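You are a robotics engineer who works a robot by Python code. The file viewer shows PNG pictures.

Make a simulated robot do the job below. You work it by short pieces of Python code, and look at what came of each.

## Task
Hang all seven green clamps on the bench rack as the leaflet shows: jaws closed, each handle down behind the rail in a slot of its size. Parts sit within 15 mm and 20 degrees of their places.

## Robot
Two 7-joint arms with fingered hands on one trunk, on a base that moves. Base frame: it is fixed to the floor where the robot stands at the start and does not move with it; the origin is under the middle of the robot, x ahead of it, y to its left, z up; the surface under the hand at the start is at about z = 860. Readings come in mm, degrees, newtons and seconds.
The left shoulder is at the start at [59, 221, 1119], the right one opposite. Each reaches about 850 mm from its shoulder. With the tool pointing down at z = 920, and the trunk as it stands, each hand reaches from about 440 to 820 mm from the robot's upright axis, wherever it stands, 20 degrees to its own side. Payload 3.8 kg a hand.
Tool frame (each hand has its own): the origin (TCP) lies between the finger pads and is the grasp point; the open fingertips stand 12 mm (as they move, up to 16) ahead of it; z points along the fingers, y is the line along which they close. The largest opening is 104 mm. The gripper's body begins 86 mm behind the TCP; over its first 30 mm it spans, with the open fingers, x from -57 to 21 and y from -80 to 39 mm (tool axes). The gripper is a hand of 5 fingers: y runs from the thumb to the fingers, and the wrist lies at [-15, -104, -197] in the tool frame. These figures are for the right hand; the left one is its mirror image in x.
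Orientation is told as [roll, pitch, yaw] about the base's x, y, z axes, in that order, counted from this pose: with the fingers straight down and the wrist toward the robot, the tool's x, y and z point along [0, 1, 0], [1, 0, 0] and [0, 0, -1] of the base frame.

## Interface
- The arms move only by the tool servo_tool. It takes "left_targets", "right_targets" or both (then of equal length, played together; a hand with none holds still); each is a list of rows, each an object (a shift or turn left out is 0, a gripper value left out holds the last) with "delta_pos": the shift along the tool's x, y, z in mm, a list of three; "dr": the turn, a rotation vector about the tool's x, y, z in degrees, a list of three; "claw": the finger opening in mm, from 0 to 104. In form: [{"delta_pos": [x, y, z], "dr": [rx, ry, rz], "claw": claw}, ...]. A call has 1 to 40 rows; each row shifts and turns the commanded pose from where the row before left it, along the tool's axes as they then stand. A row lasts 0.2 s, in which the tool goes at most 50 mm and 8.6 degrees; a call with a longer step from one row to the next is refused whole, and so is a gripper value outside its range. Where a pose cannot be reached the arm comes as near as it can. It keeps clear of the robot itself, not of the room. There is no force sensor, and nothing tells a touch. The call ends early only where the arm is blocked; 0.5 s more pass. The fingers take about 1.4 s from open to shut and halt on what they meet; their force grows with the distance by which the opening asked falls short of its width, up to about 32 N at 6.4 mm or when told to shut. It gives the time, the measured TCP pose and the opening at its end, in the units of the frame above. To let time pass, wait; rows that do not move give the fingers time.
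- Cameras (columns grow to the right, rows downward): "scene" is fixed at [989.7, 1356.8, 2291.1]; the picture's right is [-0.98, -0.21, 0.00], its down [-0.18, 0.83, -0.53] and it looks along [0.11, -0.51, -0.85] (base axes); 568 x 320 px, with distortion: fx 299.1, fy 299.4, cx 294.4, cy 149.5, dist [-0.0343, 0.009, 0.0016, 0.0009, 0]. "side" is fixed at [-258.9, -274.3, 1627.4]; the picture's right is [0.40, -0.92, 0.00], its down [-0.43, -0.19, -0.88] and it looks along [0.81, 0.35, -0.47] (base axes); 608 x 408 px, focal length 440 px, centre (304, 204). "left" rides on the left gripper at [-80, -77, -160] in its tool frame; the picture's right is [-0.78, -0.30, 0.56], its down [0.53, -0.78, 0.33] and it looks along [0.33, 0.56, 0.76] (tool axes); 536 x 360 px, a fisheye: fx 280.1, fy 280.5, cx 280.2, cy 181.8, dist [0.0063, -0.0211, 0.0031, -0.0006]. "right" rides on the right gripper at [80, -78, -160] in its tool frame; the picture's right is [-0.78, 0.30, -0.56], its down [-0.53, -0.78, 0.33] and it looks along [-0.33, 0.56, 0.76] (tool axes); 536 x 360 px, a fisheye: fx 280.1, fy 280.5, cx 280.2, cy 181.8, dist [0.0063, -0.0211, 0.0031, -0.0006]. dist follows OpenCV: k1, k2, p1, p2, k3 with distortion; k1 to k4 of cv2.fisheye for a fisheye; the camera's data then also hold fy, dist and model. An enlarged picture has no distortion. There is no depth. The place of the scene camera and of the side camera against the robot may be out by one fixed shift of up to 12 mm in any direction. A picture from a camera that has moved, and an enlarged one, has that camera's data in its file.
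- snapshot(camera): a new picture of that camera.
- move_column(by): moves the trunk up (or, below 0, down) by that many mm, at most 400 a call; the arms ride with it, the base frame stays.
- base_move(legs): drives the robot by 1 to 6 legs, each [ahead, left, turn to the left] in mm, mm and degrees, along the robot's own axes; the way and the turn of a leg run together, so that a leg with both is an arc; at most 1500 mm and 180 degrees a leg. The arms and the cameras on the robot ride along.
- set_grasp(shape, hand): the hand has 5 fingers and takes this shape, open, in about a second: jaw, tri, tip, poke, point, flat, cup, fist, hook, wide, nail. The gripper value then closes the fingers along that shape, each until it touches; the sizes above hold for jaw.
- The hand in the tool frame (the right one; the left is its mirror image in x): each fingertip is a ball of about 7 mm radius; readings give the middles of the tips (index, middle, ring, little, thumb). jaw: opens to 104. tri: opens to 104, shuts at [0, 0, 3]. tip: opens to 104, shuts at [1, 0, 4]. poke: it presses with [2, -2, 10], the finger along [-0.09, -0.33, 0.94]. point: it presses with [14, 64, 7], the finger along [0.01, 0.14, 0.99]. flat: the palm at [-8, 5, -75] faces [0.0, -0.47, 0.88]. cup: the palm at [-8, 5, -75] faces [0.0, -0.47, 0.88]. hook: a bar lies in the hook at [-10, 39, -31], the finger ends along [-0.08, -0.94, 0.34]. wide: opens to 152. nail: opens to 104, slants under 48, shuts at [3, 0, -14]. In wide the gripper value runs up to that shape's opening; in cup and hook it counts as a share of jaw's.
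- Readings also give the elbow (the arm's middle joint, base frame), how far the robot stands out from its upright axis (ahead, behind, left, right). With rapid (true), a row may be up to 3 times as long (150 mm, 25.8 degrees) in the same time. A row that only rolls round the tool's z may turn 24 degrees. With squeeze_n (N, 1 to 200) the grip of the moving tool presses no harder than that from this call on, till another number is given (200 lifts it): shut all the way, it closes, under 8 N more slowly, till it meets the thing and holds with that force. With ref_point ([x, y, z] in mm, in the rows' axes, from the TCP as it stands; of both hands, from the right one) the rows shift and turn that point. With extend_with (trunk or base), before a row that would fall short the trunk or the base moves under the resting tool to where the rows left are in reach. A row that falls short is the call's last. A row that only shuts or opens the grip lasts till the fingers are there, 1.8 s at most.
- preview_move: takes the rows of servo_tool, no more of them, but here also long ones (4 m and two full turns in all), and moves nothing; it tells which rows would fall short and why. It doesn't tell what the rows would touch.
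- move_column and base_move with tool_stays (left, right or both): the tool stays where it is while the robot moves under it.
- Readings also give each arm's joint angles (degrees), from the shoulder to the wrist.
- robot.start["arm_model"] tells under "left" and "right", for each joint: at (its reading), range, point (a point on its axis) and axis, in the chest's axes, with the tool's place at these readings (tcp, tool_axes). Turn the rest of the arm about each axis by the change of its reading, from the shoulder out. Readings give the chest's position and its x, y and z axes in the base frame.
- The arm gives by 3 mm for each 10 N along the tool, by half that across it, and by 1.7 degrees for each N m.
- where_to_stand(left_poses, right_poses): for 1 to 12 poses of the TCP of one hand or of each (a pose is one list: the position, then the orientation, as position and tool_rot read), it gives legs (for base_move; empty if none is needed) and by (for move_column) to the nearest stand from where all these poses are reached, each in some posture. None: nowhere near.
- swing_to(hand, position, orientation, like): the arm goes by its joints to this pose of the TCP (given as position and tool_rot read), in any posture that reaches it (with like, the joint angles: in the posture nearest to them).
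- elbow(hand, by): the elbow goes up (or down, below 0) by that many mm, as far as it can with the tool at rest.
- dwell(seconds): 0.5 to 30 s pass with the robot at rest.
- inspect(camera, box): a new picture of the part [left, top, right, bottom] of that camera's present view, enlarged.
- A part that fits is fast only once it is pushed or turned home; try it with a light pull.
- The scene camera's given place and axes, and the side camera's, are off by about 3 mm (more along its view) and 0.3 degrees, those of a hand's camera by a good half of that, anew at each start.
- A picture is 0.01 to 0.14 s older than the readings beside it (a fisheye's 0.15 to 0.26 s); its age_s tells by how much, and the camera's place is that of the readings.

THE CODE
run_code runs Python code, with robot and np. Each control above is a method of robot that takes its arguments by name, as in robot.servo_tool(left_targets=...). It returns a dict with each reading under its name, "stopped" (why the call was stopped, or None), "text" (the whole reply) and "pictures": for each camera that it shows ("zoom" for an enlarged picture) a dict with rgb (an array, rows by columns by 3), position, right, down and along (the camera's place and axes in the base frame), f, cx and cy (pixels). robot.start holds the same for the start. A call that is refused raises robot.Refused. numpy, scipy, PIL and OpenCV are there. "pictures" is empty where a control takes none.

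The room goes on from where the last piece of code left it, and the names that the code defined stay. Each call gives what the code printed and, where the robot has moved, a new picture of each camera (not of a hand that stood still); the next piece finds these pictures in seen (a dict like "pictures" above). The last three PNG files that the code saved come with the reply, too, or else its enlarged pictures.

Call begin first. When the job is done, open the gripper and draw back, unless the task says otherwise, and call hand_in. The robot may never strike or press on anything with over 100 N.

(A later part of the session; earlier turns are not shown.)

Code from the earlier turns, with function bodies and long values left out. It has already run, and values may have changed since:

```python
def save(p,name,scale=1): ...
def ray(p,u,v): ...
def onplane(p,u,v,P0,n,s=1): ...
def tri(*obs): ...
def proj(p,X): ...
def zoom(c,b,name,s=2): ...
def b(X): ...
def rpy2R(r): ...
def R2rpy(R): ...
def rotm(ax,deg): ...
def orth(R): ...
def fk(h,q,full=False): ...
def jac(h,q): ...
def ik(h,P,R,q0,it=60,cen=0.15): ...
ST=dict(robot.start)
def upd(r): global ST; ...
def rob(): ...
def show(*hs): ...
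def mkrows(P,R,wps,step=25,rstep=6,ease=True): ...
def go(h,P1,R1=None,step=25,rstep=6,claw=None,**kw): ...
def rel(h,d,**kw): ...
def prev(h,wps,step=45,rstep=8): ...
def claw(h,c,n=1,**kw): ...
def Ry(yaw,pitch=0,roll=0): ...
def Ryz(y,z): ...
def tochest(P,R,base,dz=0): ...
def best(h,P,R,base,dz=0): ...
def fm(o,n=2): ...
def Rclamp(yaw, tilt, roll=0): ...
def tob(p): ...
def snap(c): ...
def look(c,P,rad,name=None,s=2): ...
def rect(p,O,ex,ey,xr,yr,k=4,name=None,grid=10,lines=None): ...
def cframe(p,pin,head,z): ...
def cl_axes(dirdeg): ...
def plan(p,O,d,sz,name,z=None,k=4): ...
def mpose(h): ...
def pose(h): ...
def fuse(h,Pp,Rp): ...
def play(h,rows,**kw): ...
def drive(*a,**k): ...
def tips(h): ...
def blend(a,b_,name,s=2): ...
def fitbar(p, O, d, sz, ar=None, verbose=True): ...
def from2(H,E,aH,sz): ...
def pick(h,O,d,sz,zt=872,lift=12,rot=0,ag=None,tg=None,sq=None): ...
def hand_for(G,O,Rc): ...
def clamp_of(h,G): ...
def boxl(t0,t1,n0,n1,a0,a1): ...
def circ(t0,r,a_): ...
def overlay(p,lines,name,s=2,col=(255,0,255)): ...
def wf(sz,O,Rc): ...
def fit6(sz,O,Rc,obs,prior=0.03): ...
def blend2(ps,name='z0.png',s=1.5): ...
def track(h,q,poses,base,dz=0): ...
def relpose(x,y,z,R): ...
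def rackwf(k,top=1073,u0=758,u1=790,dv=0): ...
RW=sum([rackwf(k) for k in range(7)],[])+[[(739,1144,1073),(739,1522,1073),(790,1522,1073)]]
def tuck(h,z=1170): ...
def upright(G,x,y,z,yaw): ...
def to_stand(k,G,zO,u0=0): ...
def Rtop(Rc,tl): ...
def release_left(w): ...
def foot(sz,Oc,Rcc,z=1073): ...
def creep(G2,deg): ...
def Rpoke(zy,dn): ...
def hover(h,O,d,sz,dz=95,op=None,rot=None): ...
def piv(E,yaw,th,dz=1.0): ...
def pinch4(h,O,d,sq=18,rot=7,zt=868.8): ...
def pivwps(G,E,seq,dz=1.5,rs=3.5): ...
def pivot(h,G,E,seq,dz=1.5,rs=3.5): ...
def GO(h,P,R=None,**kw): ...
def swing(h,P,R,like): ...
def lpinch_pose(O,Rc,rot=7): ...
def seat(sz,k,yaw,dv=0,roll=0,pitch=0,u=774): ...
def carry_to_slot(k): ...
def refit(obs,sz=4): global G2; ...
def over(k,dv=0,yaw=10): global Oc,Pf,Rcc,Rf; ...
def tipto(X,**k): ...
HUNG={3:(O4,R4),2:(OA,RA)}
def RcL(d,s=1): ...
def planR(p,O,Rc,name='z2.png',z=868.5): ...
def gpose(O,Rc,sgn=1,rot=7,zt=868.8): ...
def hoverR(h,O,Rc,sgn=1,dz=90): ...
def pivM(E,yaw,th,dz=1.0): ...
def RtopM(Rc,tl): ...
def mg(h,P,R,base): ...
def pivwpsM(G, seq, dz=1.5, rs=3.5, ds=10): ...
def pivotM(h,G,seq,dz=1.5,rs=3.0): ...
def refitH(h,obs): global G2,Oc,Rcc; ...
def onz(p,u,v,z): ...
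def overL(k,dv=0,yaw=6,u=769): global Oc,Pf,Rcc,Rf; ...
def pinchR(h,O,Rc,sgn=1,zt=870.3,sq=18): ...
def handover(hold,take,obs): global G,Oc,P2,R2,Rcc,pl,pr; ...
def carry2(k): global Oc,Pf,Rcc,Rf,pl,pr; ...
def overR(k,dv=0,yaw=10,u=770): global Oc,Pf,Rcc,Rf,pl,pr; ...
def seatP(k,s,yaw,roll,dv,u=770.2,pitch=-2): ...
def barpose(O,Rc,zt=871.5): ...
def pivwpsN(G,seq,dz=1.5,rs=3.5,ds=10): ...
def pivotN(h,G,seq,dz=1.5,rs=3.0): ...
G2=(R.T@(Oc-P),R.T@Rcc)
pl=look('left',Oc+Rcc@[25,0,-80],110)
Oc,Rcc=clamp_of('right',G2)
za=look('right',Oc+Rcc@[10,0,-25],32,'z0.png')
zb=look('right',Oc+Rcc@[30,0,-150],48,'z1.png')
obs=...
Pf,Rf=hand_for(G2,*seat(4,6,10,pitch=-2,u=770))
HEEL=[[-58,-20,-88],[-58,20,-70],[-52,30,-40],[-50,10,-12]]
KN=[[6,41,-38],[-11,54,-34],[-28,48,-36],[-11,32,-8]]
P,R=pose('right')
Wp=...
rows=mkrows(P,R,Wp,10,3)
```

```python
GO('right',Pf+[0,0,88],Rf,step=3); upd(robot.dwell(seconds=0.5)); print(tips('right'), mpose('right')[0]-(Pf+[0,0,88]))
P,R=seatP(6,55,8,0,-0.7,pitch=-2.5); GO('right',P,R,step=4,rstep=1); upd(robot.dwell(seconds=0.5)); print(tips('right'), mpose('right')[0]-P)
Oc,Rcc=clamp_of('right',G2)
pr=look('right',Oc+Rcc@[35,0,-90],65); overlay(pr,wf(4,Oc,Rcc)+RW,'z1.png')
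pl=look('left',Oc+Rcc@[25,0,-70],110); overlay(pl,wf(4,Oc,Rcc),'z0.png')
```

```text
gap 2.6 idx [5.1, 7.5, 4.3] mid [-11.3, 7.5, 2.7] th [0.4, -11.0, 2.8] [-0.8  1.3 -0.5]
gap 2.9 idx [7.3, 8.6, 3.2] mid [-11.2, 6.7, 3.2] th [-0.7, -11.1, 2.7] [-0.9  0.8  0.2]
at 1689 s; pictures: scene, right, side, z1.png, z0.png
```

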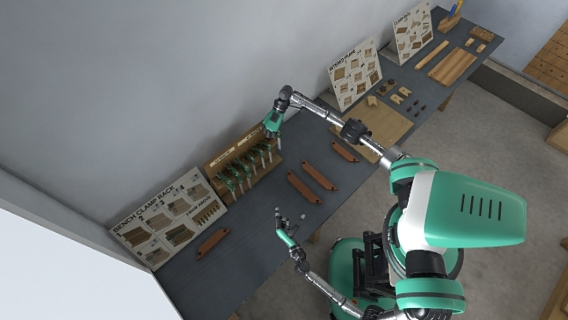

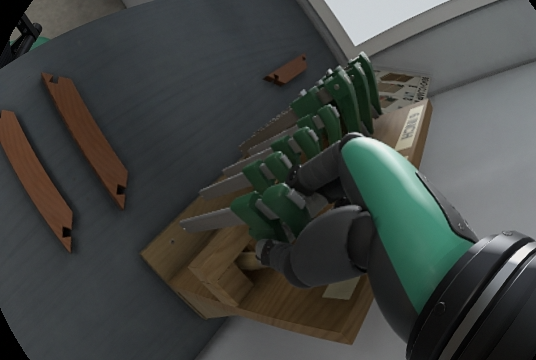

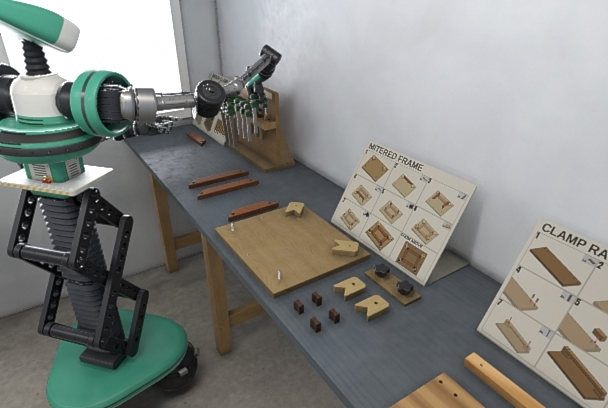

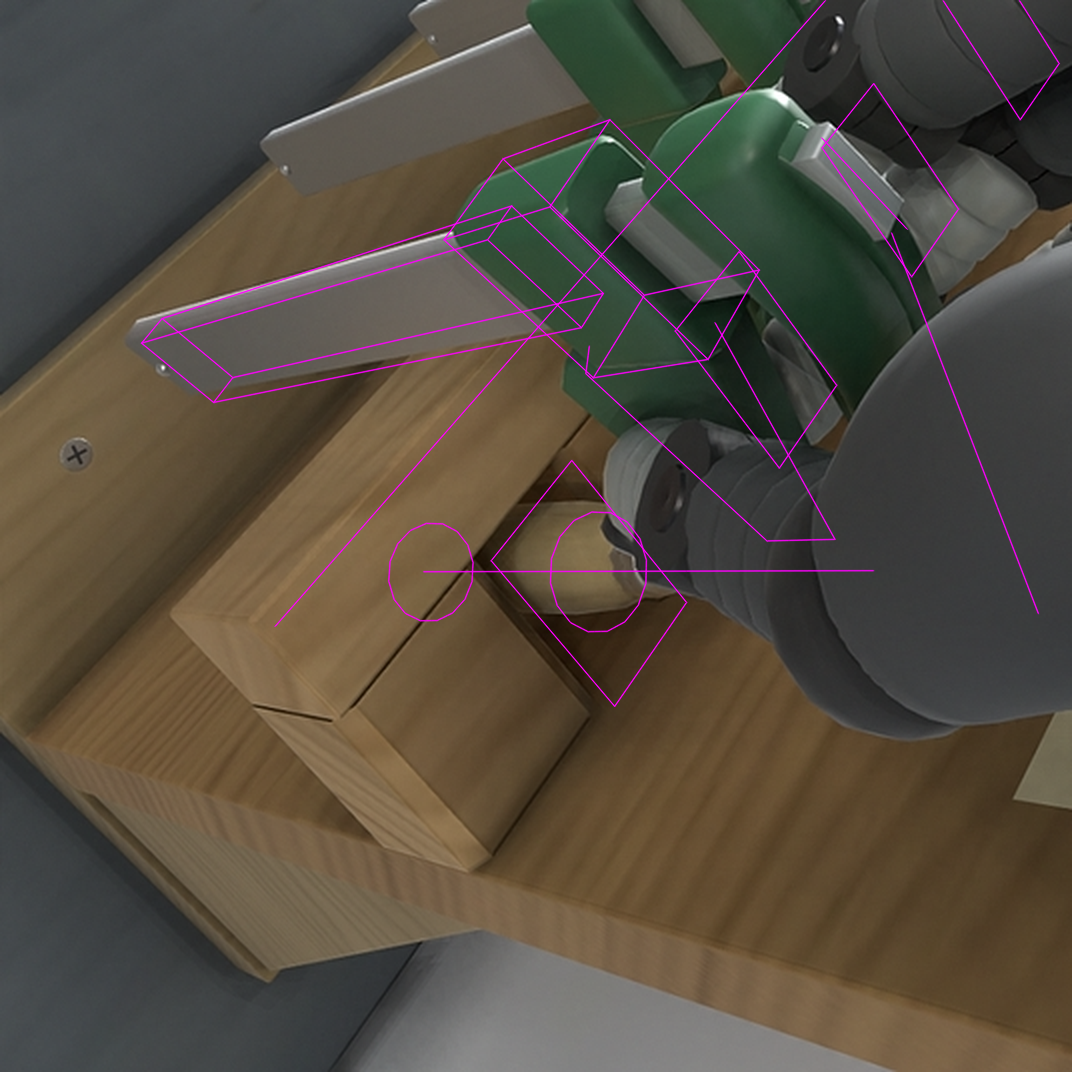

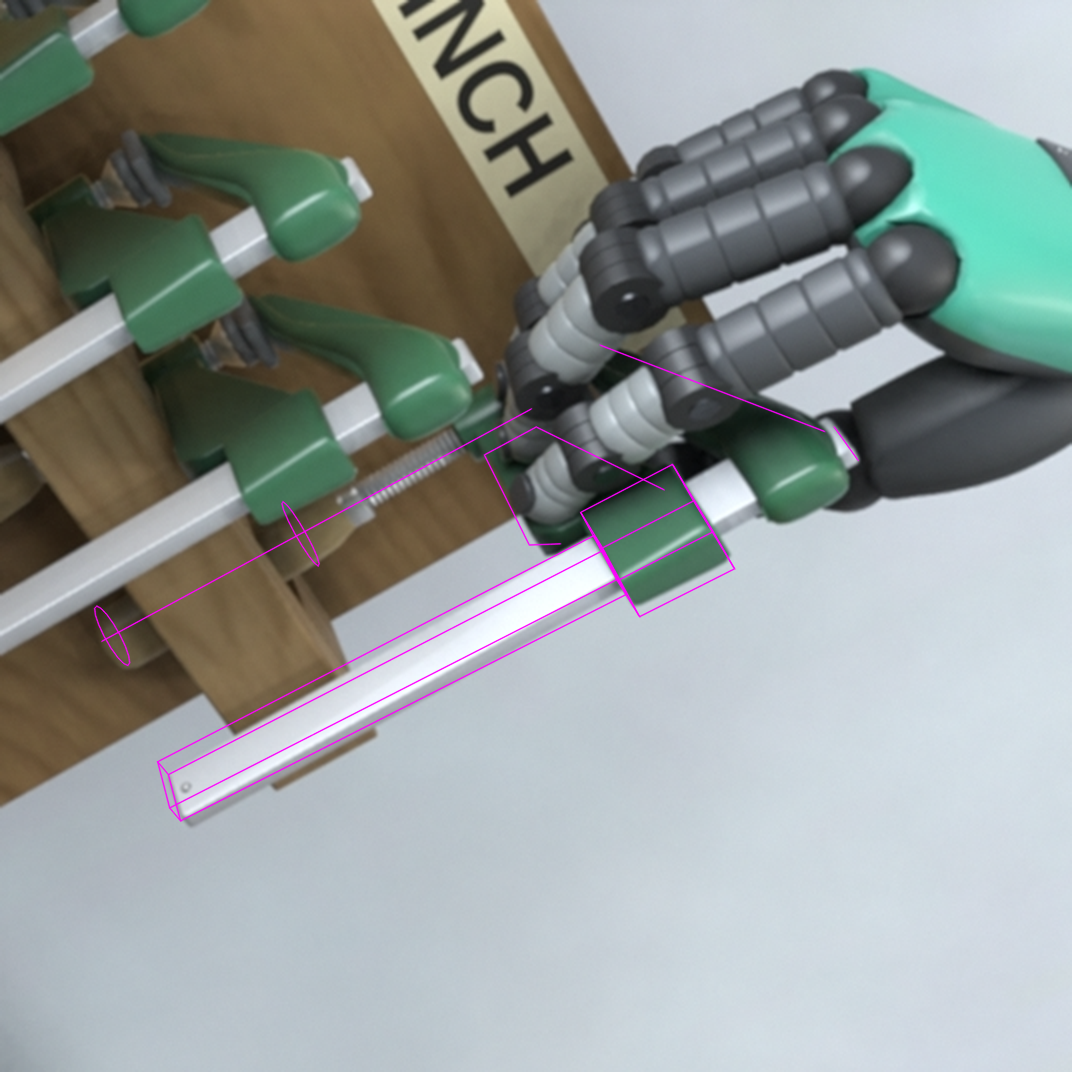

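```python
for a in [(32,8,5,-1),(14,8,6,-1)]:
    P,R=seatP(6,*a,pitch=-3); GO('right',P,R,step=3.5,rstep=1)
upd(robot.dwell(seconds=0.5)); print(tips('right'), mpose('right')[0]-P)
Oc,Rcc=clamp_of('right',G2)
pr=look('right',Oc+Rcc@[25,10,-60],65); overlay(pr,wf(4,Oc,Rcc)+RW,'z1.png')
pl=look('left',Oc+Rcc@[25,20,-60],100); overlay(pl,wf(4,Oc,Rcc)+wf(4,*HUNG[5]),'z0.png')
```

```text
gap 2.8 idx [7.3, 8.6, 3.2] mid [-11.2, 6.7, 3.2] th [-0.7, -11.1, 2.7] [ 1.6 -0.7 -0.2]
at 1694 s; pictures: scene, right, side, z1.png, z0.png
```

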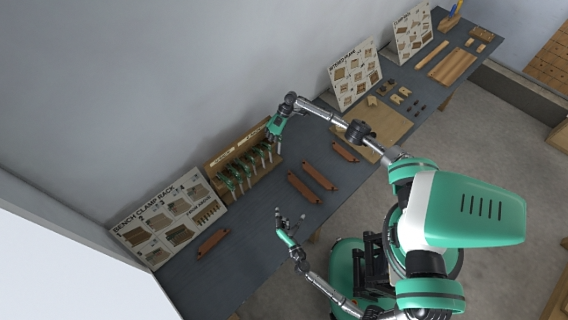

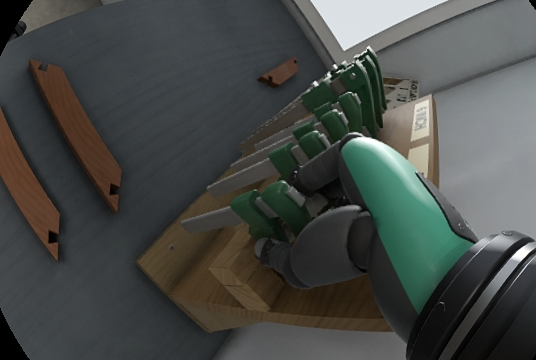

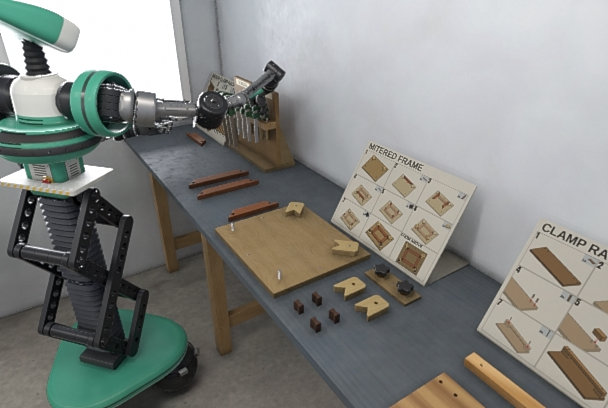

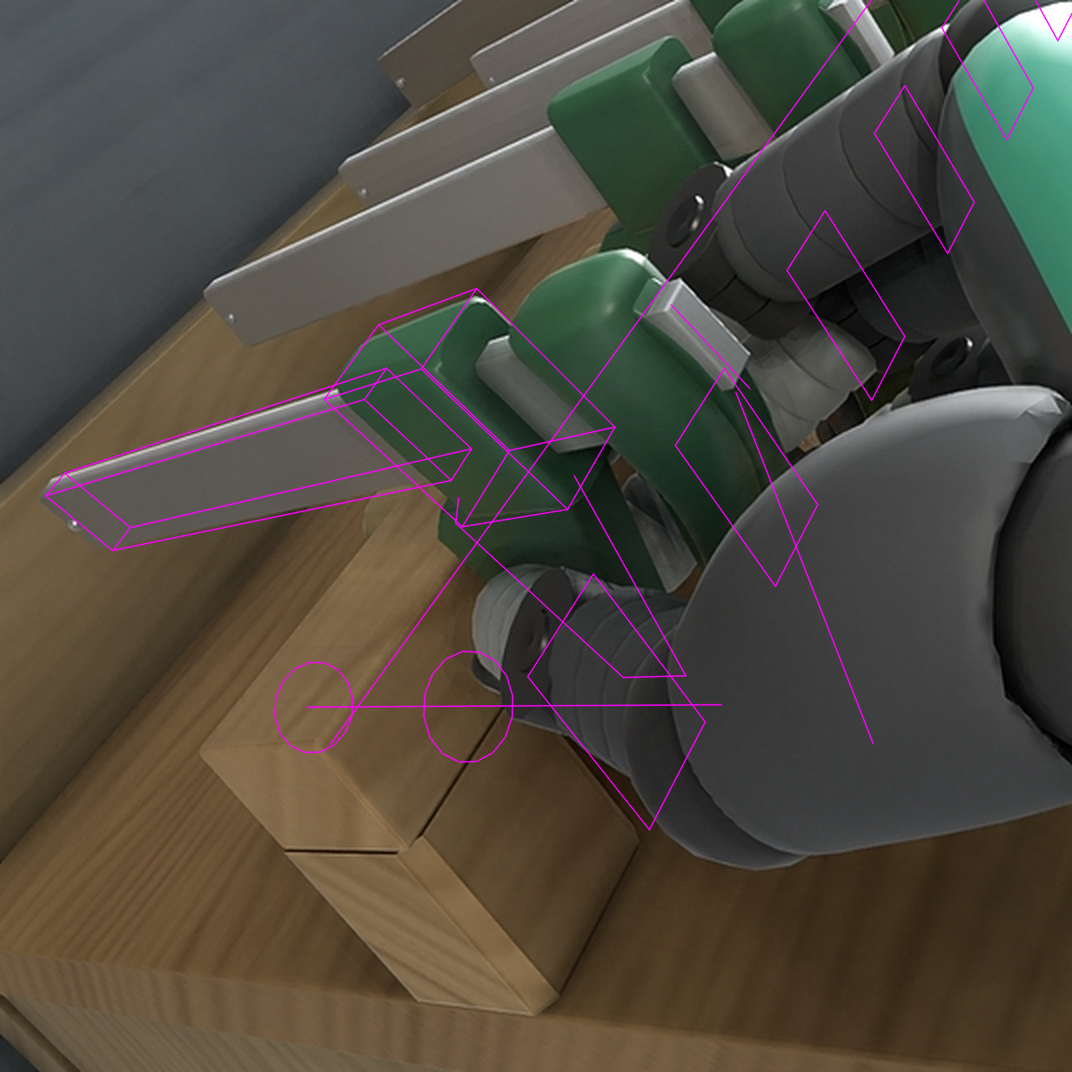

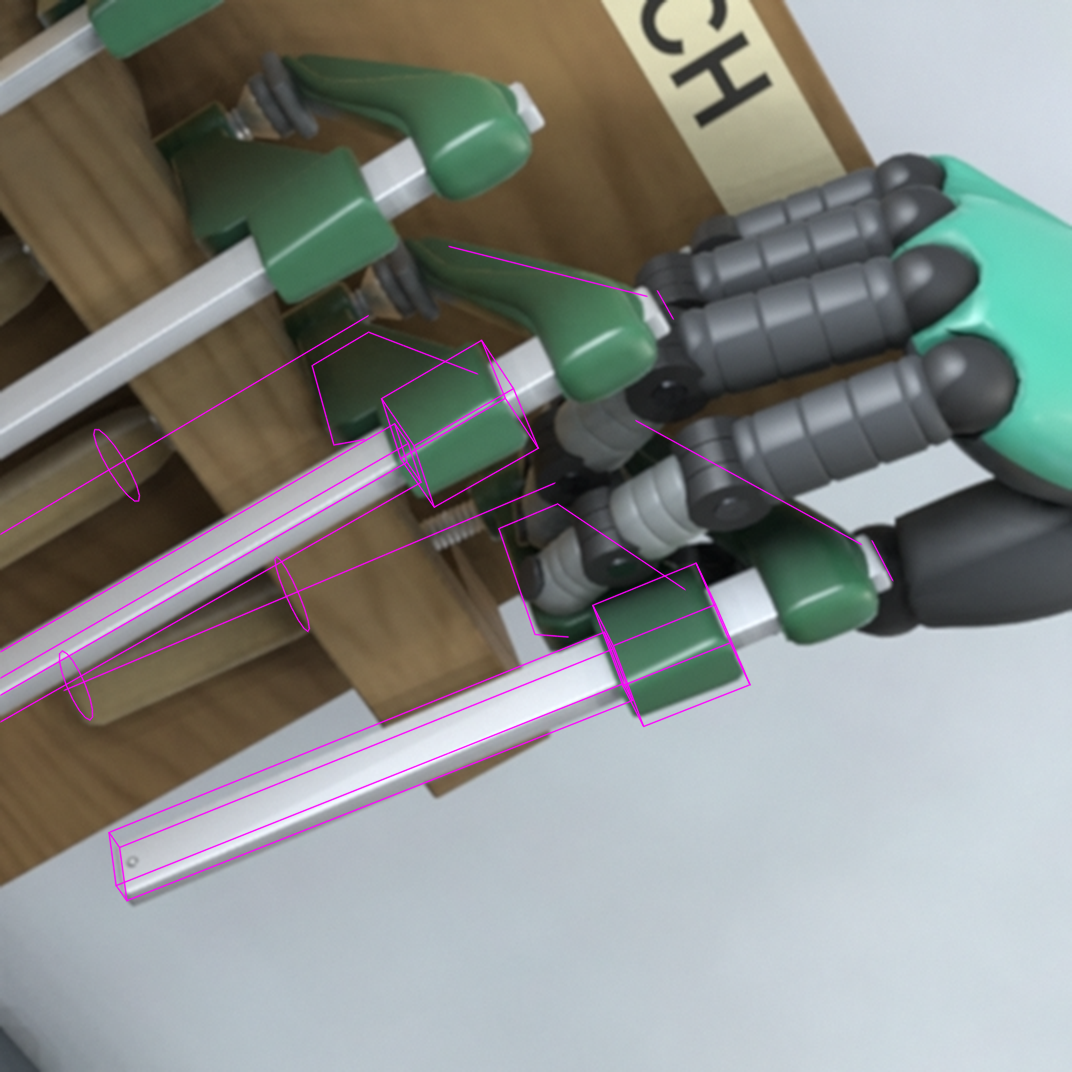

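```python
P,R=seatP(6,-0.5,8,5,-0.7,pitch=-3); GO('right',P,R,step=2.5,rstep=0.7)
upd(robot.dwell(seconds=0.5)); print(tips('right'), mpose('right')[0]-P)
Oc,Rcc=clamp_of('right',G2)
pr=look('right',Oc+Rcc@[25,10,-60],65); overlay(pr,wf(4,Oc,Rcc)+RW,'z1.png')
pl=look('left',Oc+Rcc@[25,20,-60],100); overlay(pl,wf(4,Oc,Rcc)+wf(4,*HUNG[5]),'z0.png')
```

```text
gap 3.8 idx [7.2, 8.2, 3.8] mid [-11.2, 7.3, 3.1] th [-0.7, -11.1, 2.7] [-0.8  1.8  2.7]
at 1696 s; pictures: scene, right, side, z1.png, z0.png
```

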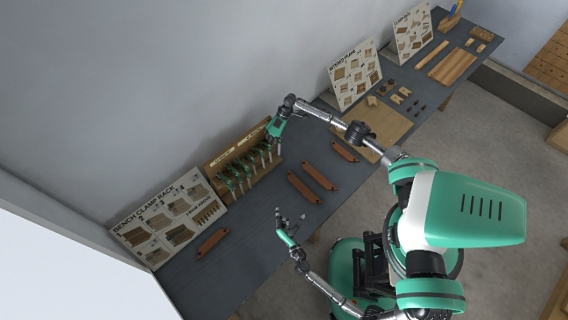

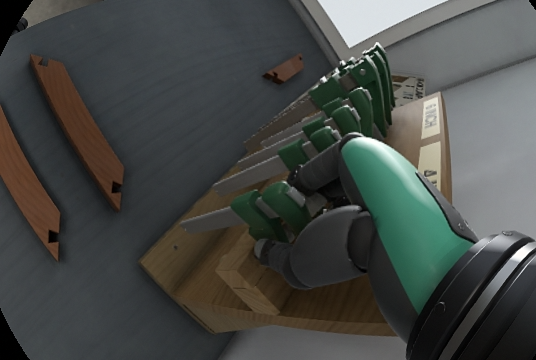

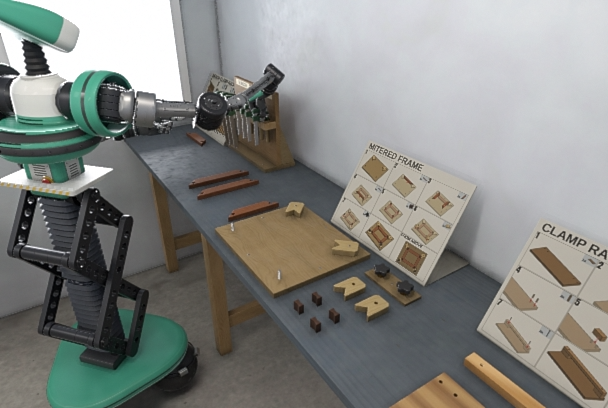

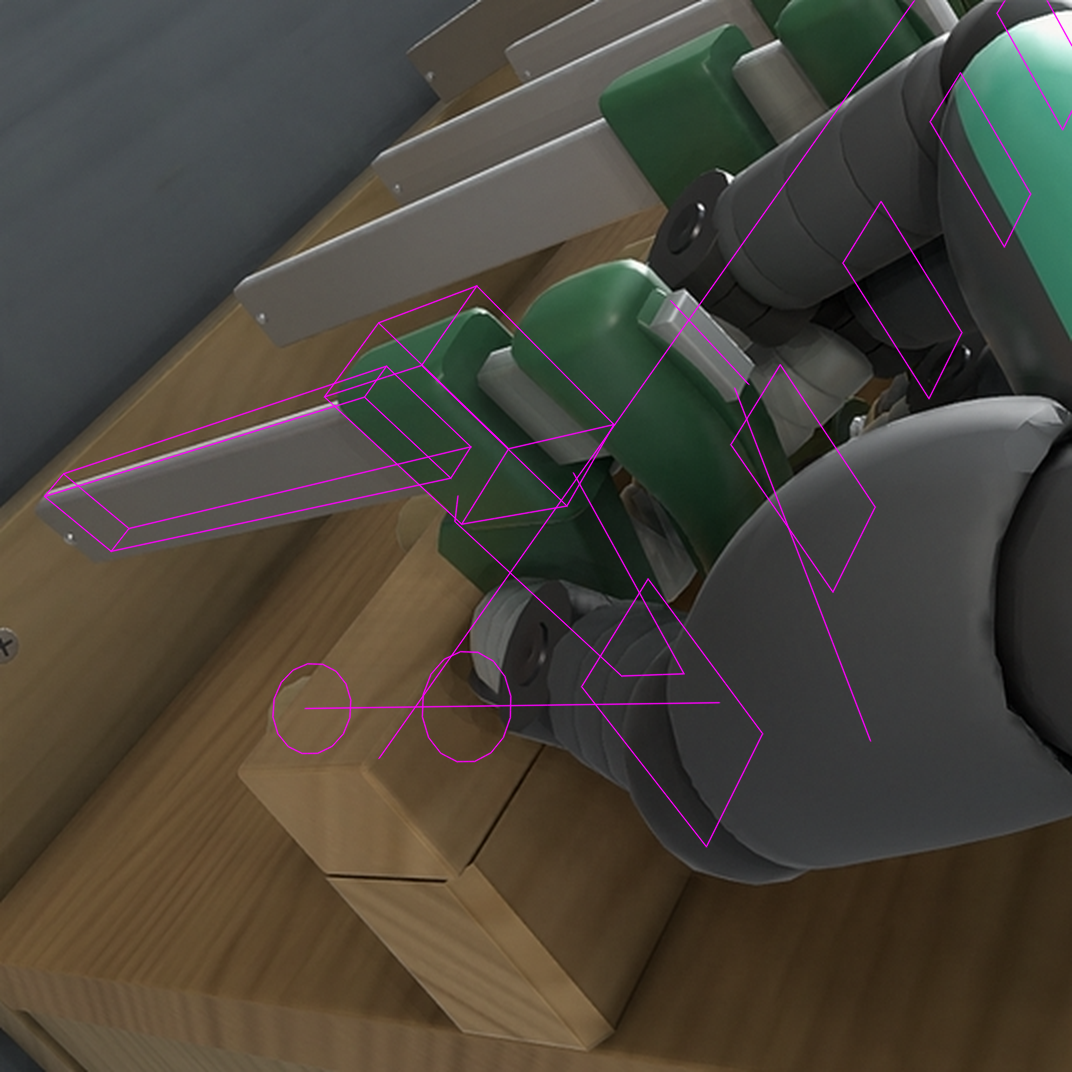

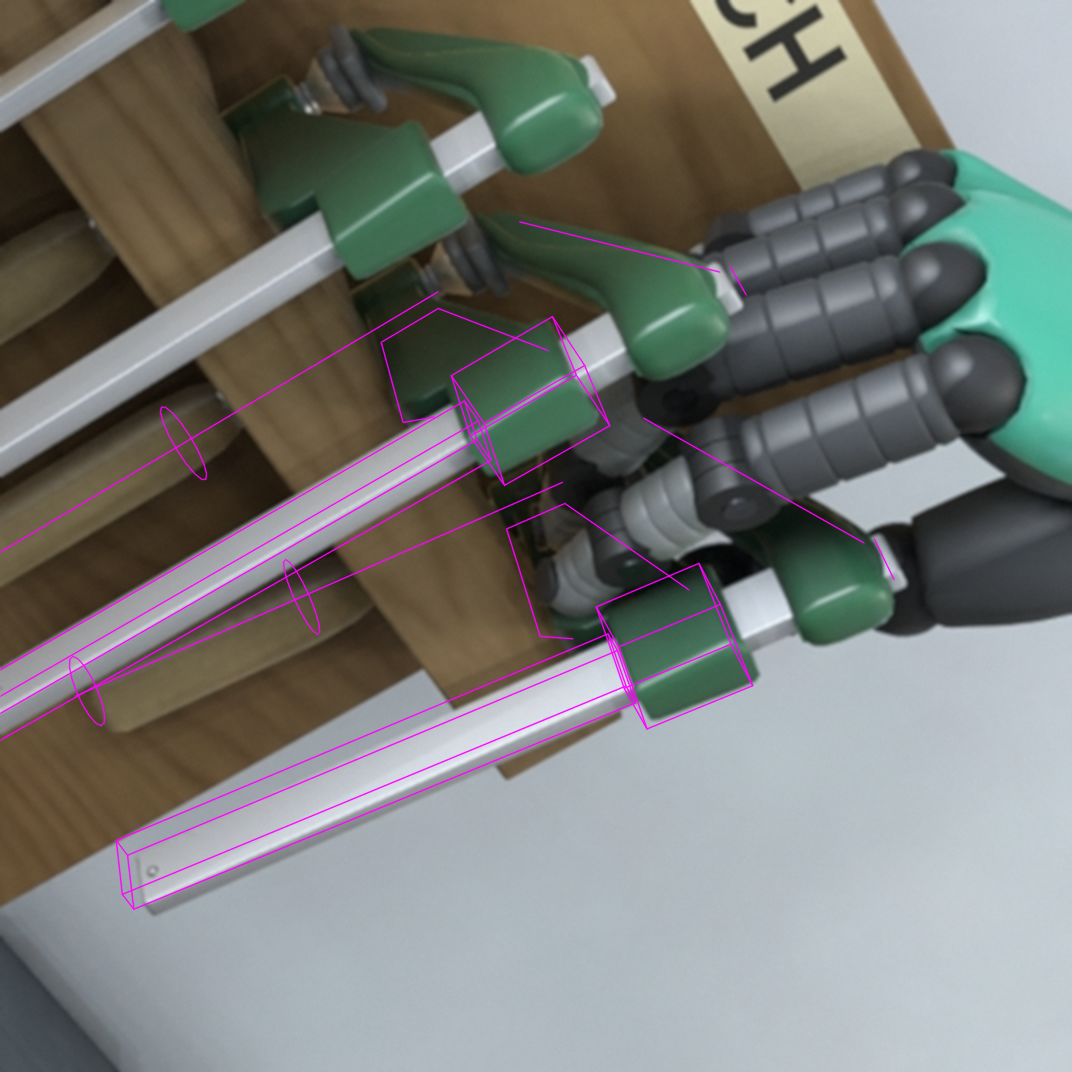

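```python
rel('right',[0,0,2],step=1); upd(robot.dwell(seconds=0.5)); print(mpose('right')[0]-pose('right')[0])
claw('right',10,n=3,squeeze_n=200); print(tips('right'))
claw('right',15,n=3); upd(robot.dwell(seconds=0.5)); print(tips('right'),mpose('right')[0]-pose('right')[0])
pr=look('right',Oc+Rcc@[25,10,-60],65); overlay(pr,wf(4,Oc,Rcc)+RW,'z1.png')
pl=look('left',Oc+Rcc@[25,20,-60],100); overlay(pl,wf(4,Oc,Rcc)+wf(4,*HUNG[5]),'z0.png')
```

```text
[-0.1  0.7  0. ]
gap 8.9 idx [5.9, 11.8, 4.4] mid [-10.5, 11.2, 3.6] th [-0.1, -14.3, 3.1]
gap 16.2 idx [5.9, 13.7, 4.0] mid [-10.6, 13.8, 3.5] th [0.1, -14.7, 2.8] [ 0.   0.4 -0.1]
at 1701 s; pictures: scene, right, side, z1.png, z0.png
```

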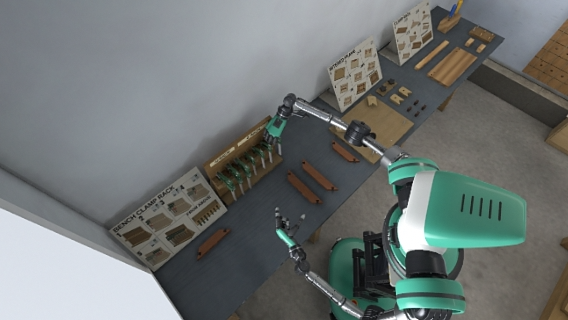

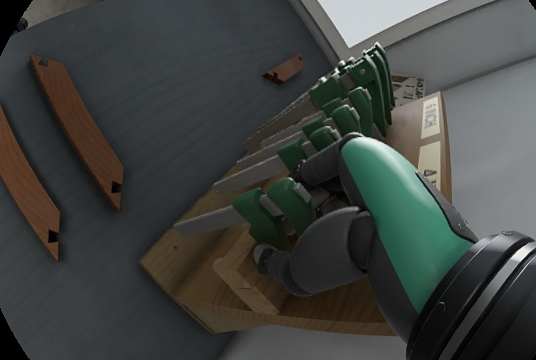

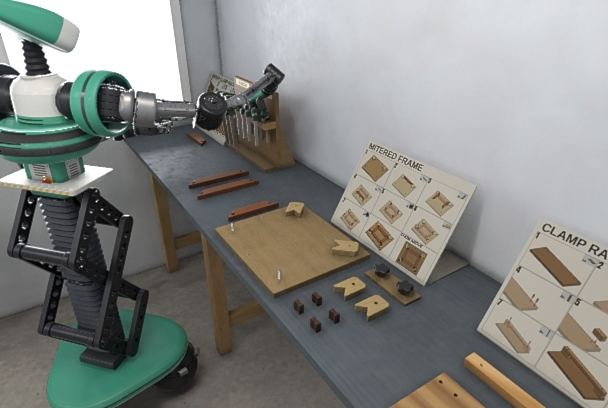

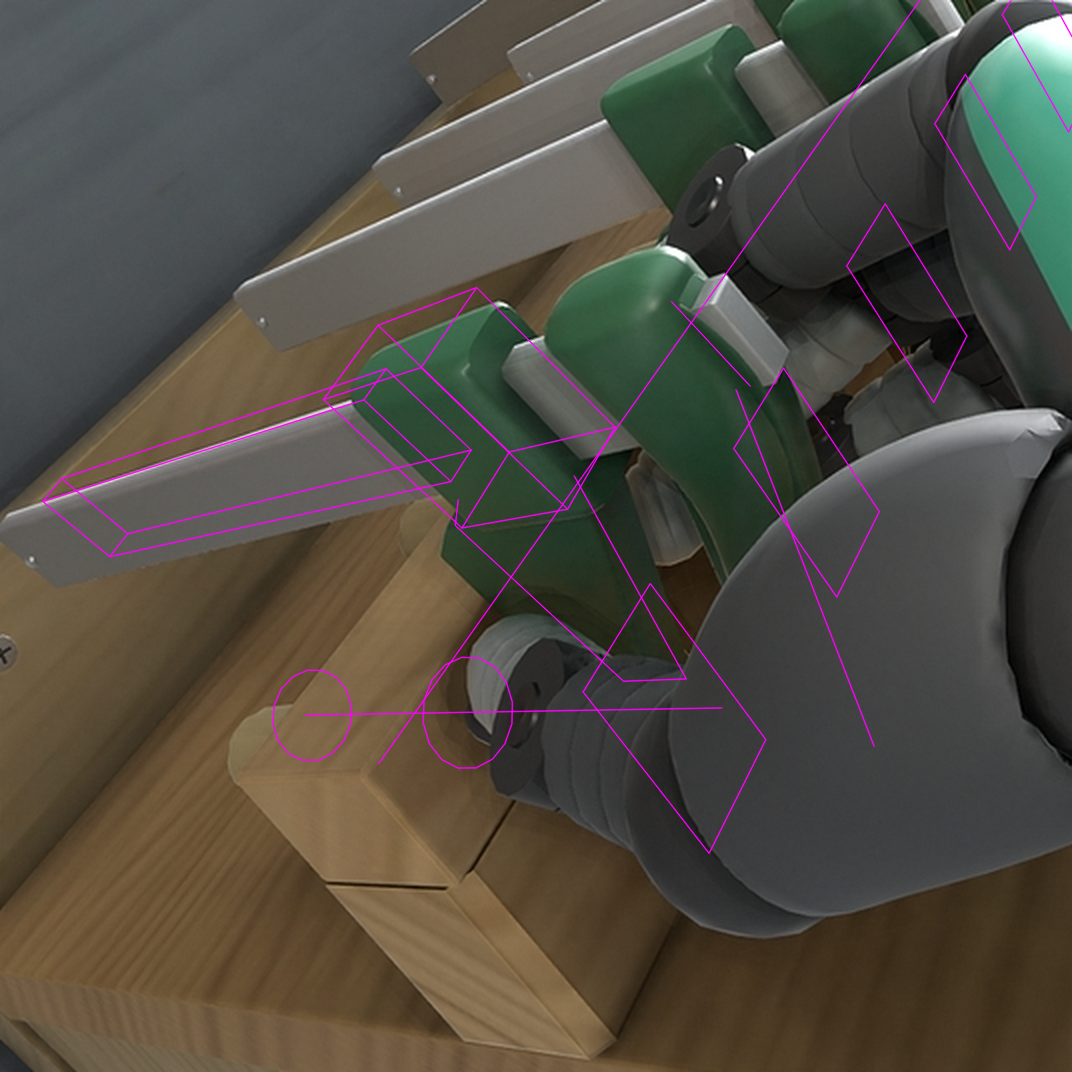

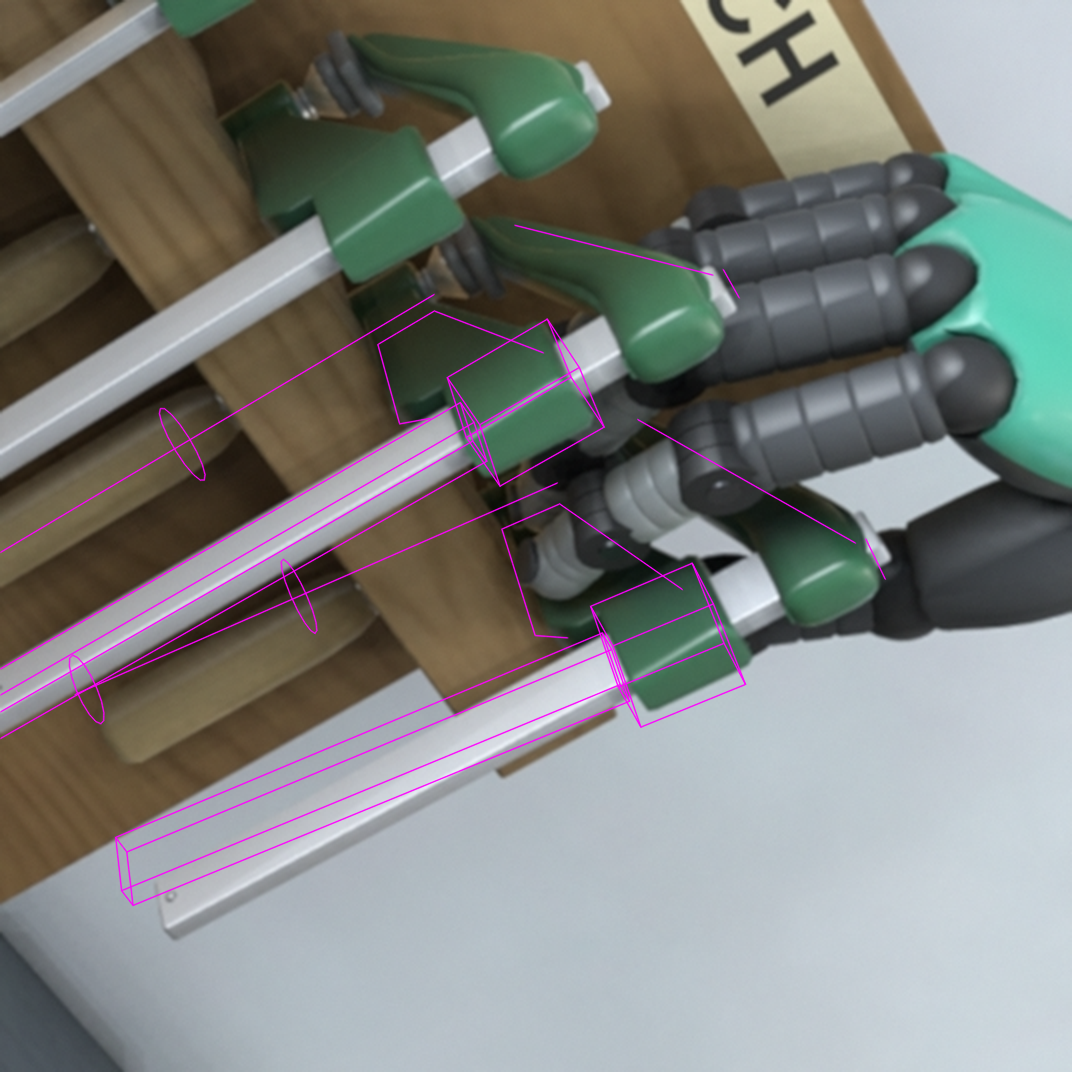

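```python
P0,R0=pose('right'); z=R0[:,2]; dd=np.array([-z[0],0,-z[2]]); print(P0,dd)
GO('right',P0+13*dd,R0,step=2.5); GO('right',P0+24*dd+[0,2,0],R0,step=2.5)
claw('right',19,n=3); upd(robot.dwell(seconds=0.5)); print(tips('right'),mpose('right')[0]-pose('right')[0])
pr=look('right',Oc+Rcc@[25,10,-50],65); overlay(pr,wf(4,Oc,Rcc)+RW,'z1.png')
pl=look('left',Oc+Rcc@[25,20,-60],100); overlay(pl,wf(4,Oc,Rcc)+wf(4,*HUNG[5]),'z0.png')
```

```text
[ 736.6 1175.9 1089.1] [-0.2  0.   1. ]
  off by [2.2 9.  4.8]
gap 19.6 idx [5.7, 8.1, 1.2] mid [-8.4, 18.6, 3.6] th [-3.9, -15.3, 1.7] [ 0.2 -0.1 -0. ]
at 1709 s; pictures: scene, right, left, side, z1.png, z0.png
```

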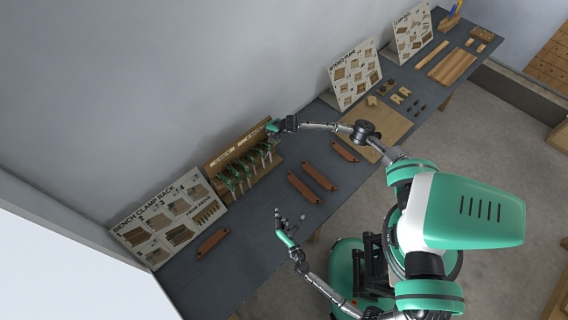

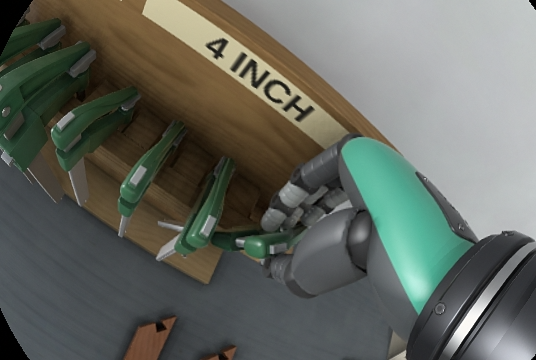

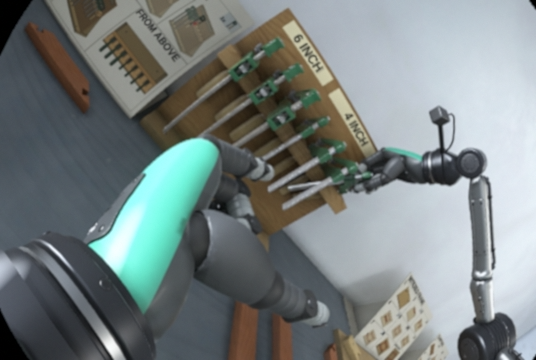

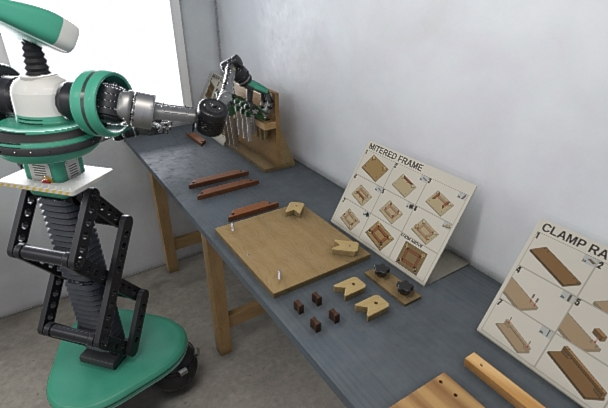

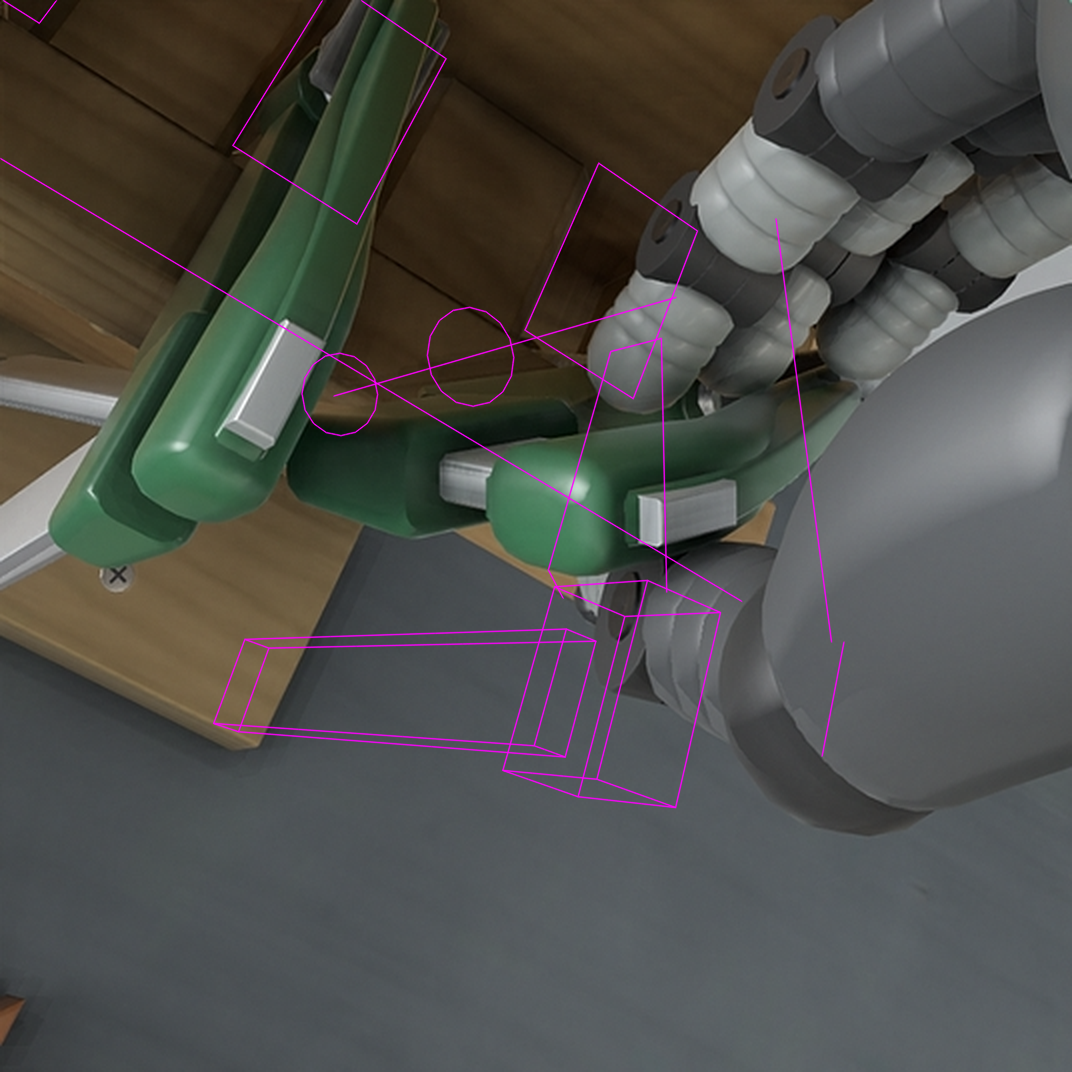

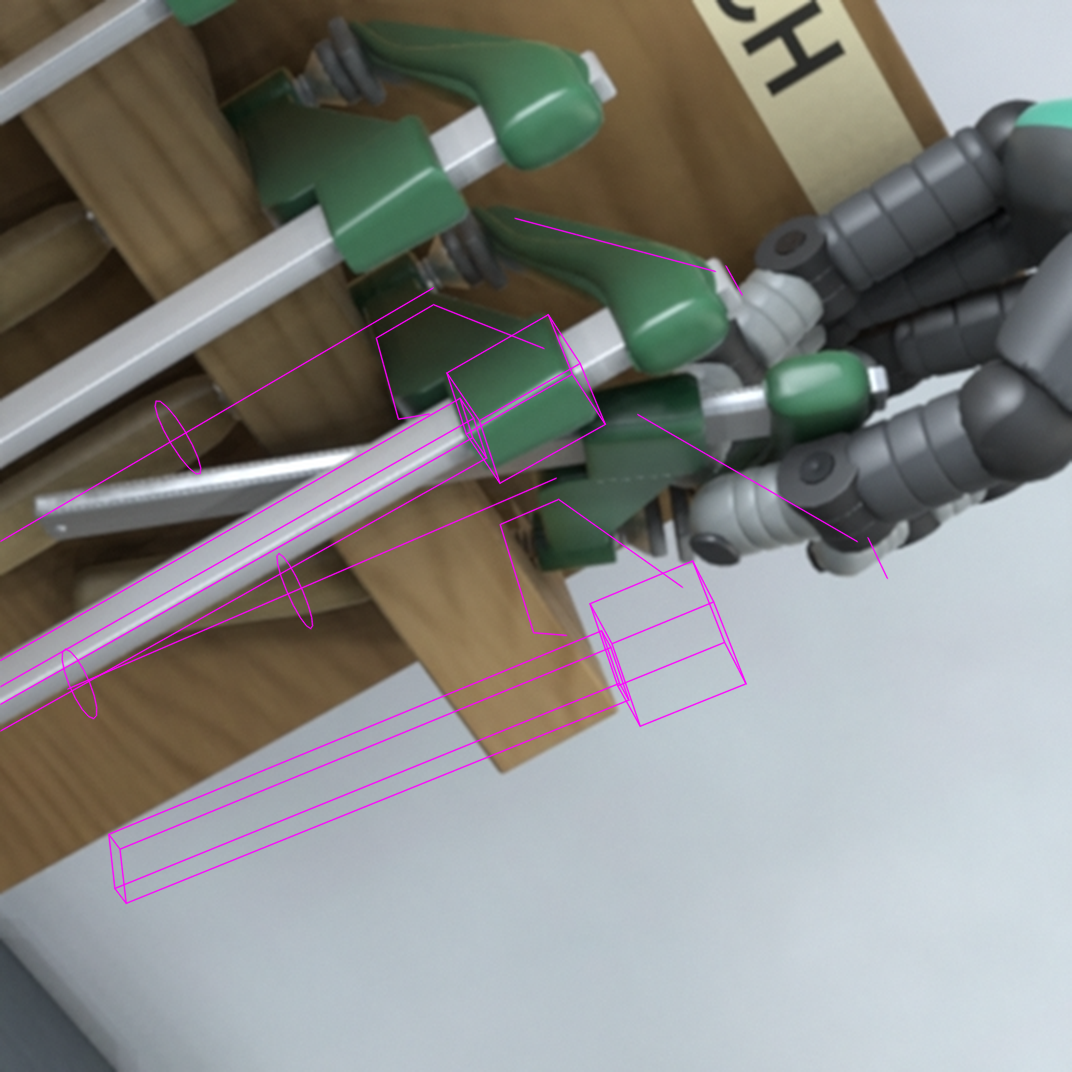

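```python
show(); print(ST['text'] if 'text' in ST else '')
print(R2rpy(R0),R2rpy(pose('right')[1]),R2rpy(mpose('right')[1]))
P,R=mpose('right'); print([(P+R@f).round(1) for f in ST['right_fingertips']])
look('side',[740,1200,1110],130,'z0.png'); look('scene',[740,1200,1110],150,'z1.png')
```

```text
t 1708.8 robot [  -1.4 1145.2   40.7] chest [ -18.8 1134.  1279.5] travel [-351.0, 105.0] out [627.0, 390.0, 345.0, 524.0]
left [ 429.7 1372.8 1070.3] rpy [  68.6  -72.4 -131. ] gap 98.9 q [ 19.  13. -33.  92. 102. -31.  16.] elbow [ -85. 1433. 1013.]
right [ 733.8 1186.1 1117.3] rpy [ 0.5 -0.9  1.2] gap 19.6 q [ 61.  57. -40.  84.  40. -87.  51.] elbow [ 432.  919. 1210.]
t: 1708.8
left_position: [1110.0, 919.8, 1070.6]
left_tool_rot: [-95.2, 0.2, -3.1]
left_finger_gap: 98.9
left_shape: tip
left_fingertips: [[-0.5, 57.7, 2.1], [8.7, -4.6, -47.7], [24.5, -7.2, -55.0], [36.2, -7.8, -62.0], [-1.3, -58.3, 1.5]]
left_joint angles: [19.3, 13.0, -32.7, 92.2, 101.5, -31.3, 15.7]
left_elbow: [711.6, 1246.5, 1013.3]
right_position: [1262.5, 592.7, 1117.3]
right_tool_rot: [0.5, -1.0, -31.7]
right_finger_gap: 19.6
right_shape: jaw
right_fingertips: [[5.7, 8.1, 1.2], [-8.4, 18.6, 3.6], [-25.1, 29.4, 0.8], [-43.0, 12.2, -11.9], [-3.9, -15.3, 1.7]]
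right_joint angles: [60.8, 56.8, -39.5, 83.5, 39.6, -86.7, 50.8]
right_elbow: [863.9, 533.5, 1209.6]
trunk travel left (down, up): [-351.0, 105.0]
robot x, y, heading: [624.2, 960.1, 7.6]
stands out: [627.0, 390.0, 345.0, 524.0]
chest position: [603.5, 960.2, 1279.5]
chest axes: [[0.99, 0.1372, -0.0335], [-0.1374, 0.9905, -0.0029], [0.0327, 0.0075, 0.9994]]
[0. 0. 0.] [ 0.5 -0.9  1.2] [ 0.5 -1.   1.4]
[array([ 726.4, 1192.1, 1115.1]), array([ 736.7, 1206.5, 1116.1]), array([ 748.3, 1221.4, 1122.8]), array([ 767.9, 1209.2, 1138.5]), array([ 742.6, 1172.7, 1116. ])]
at 1709 s; pictures: z0.png, z1.png
```

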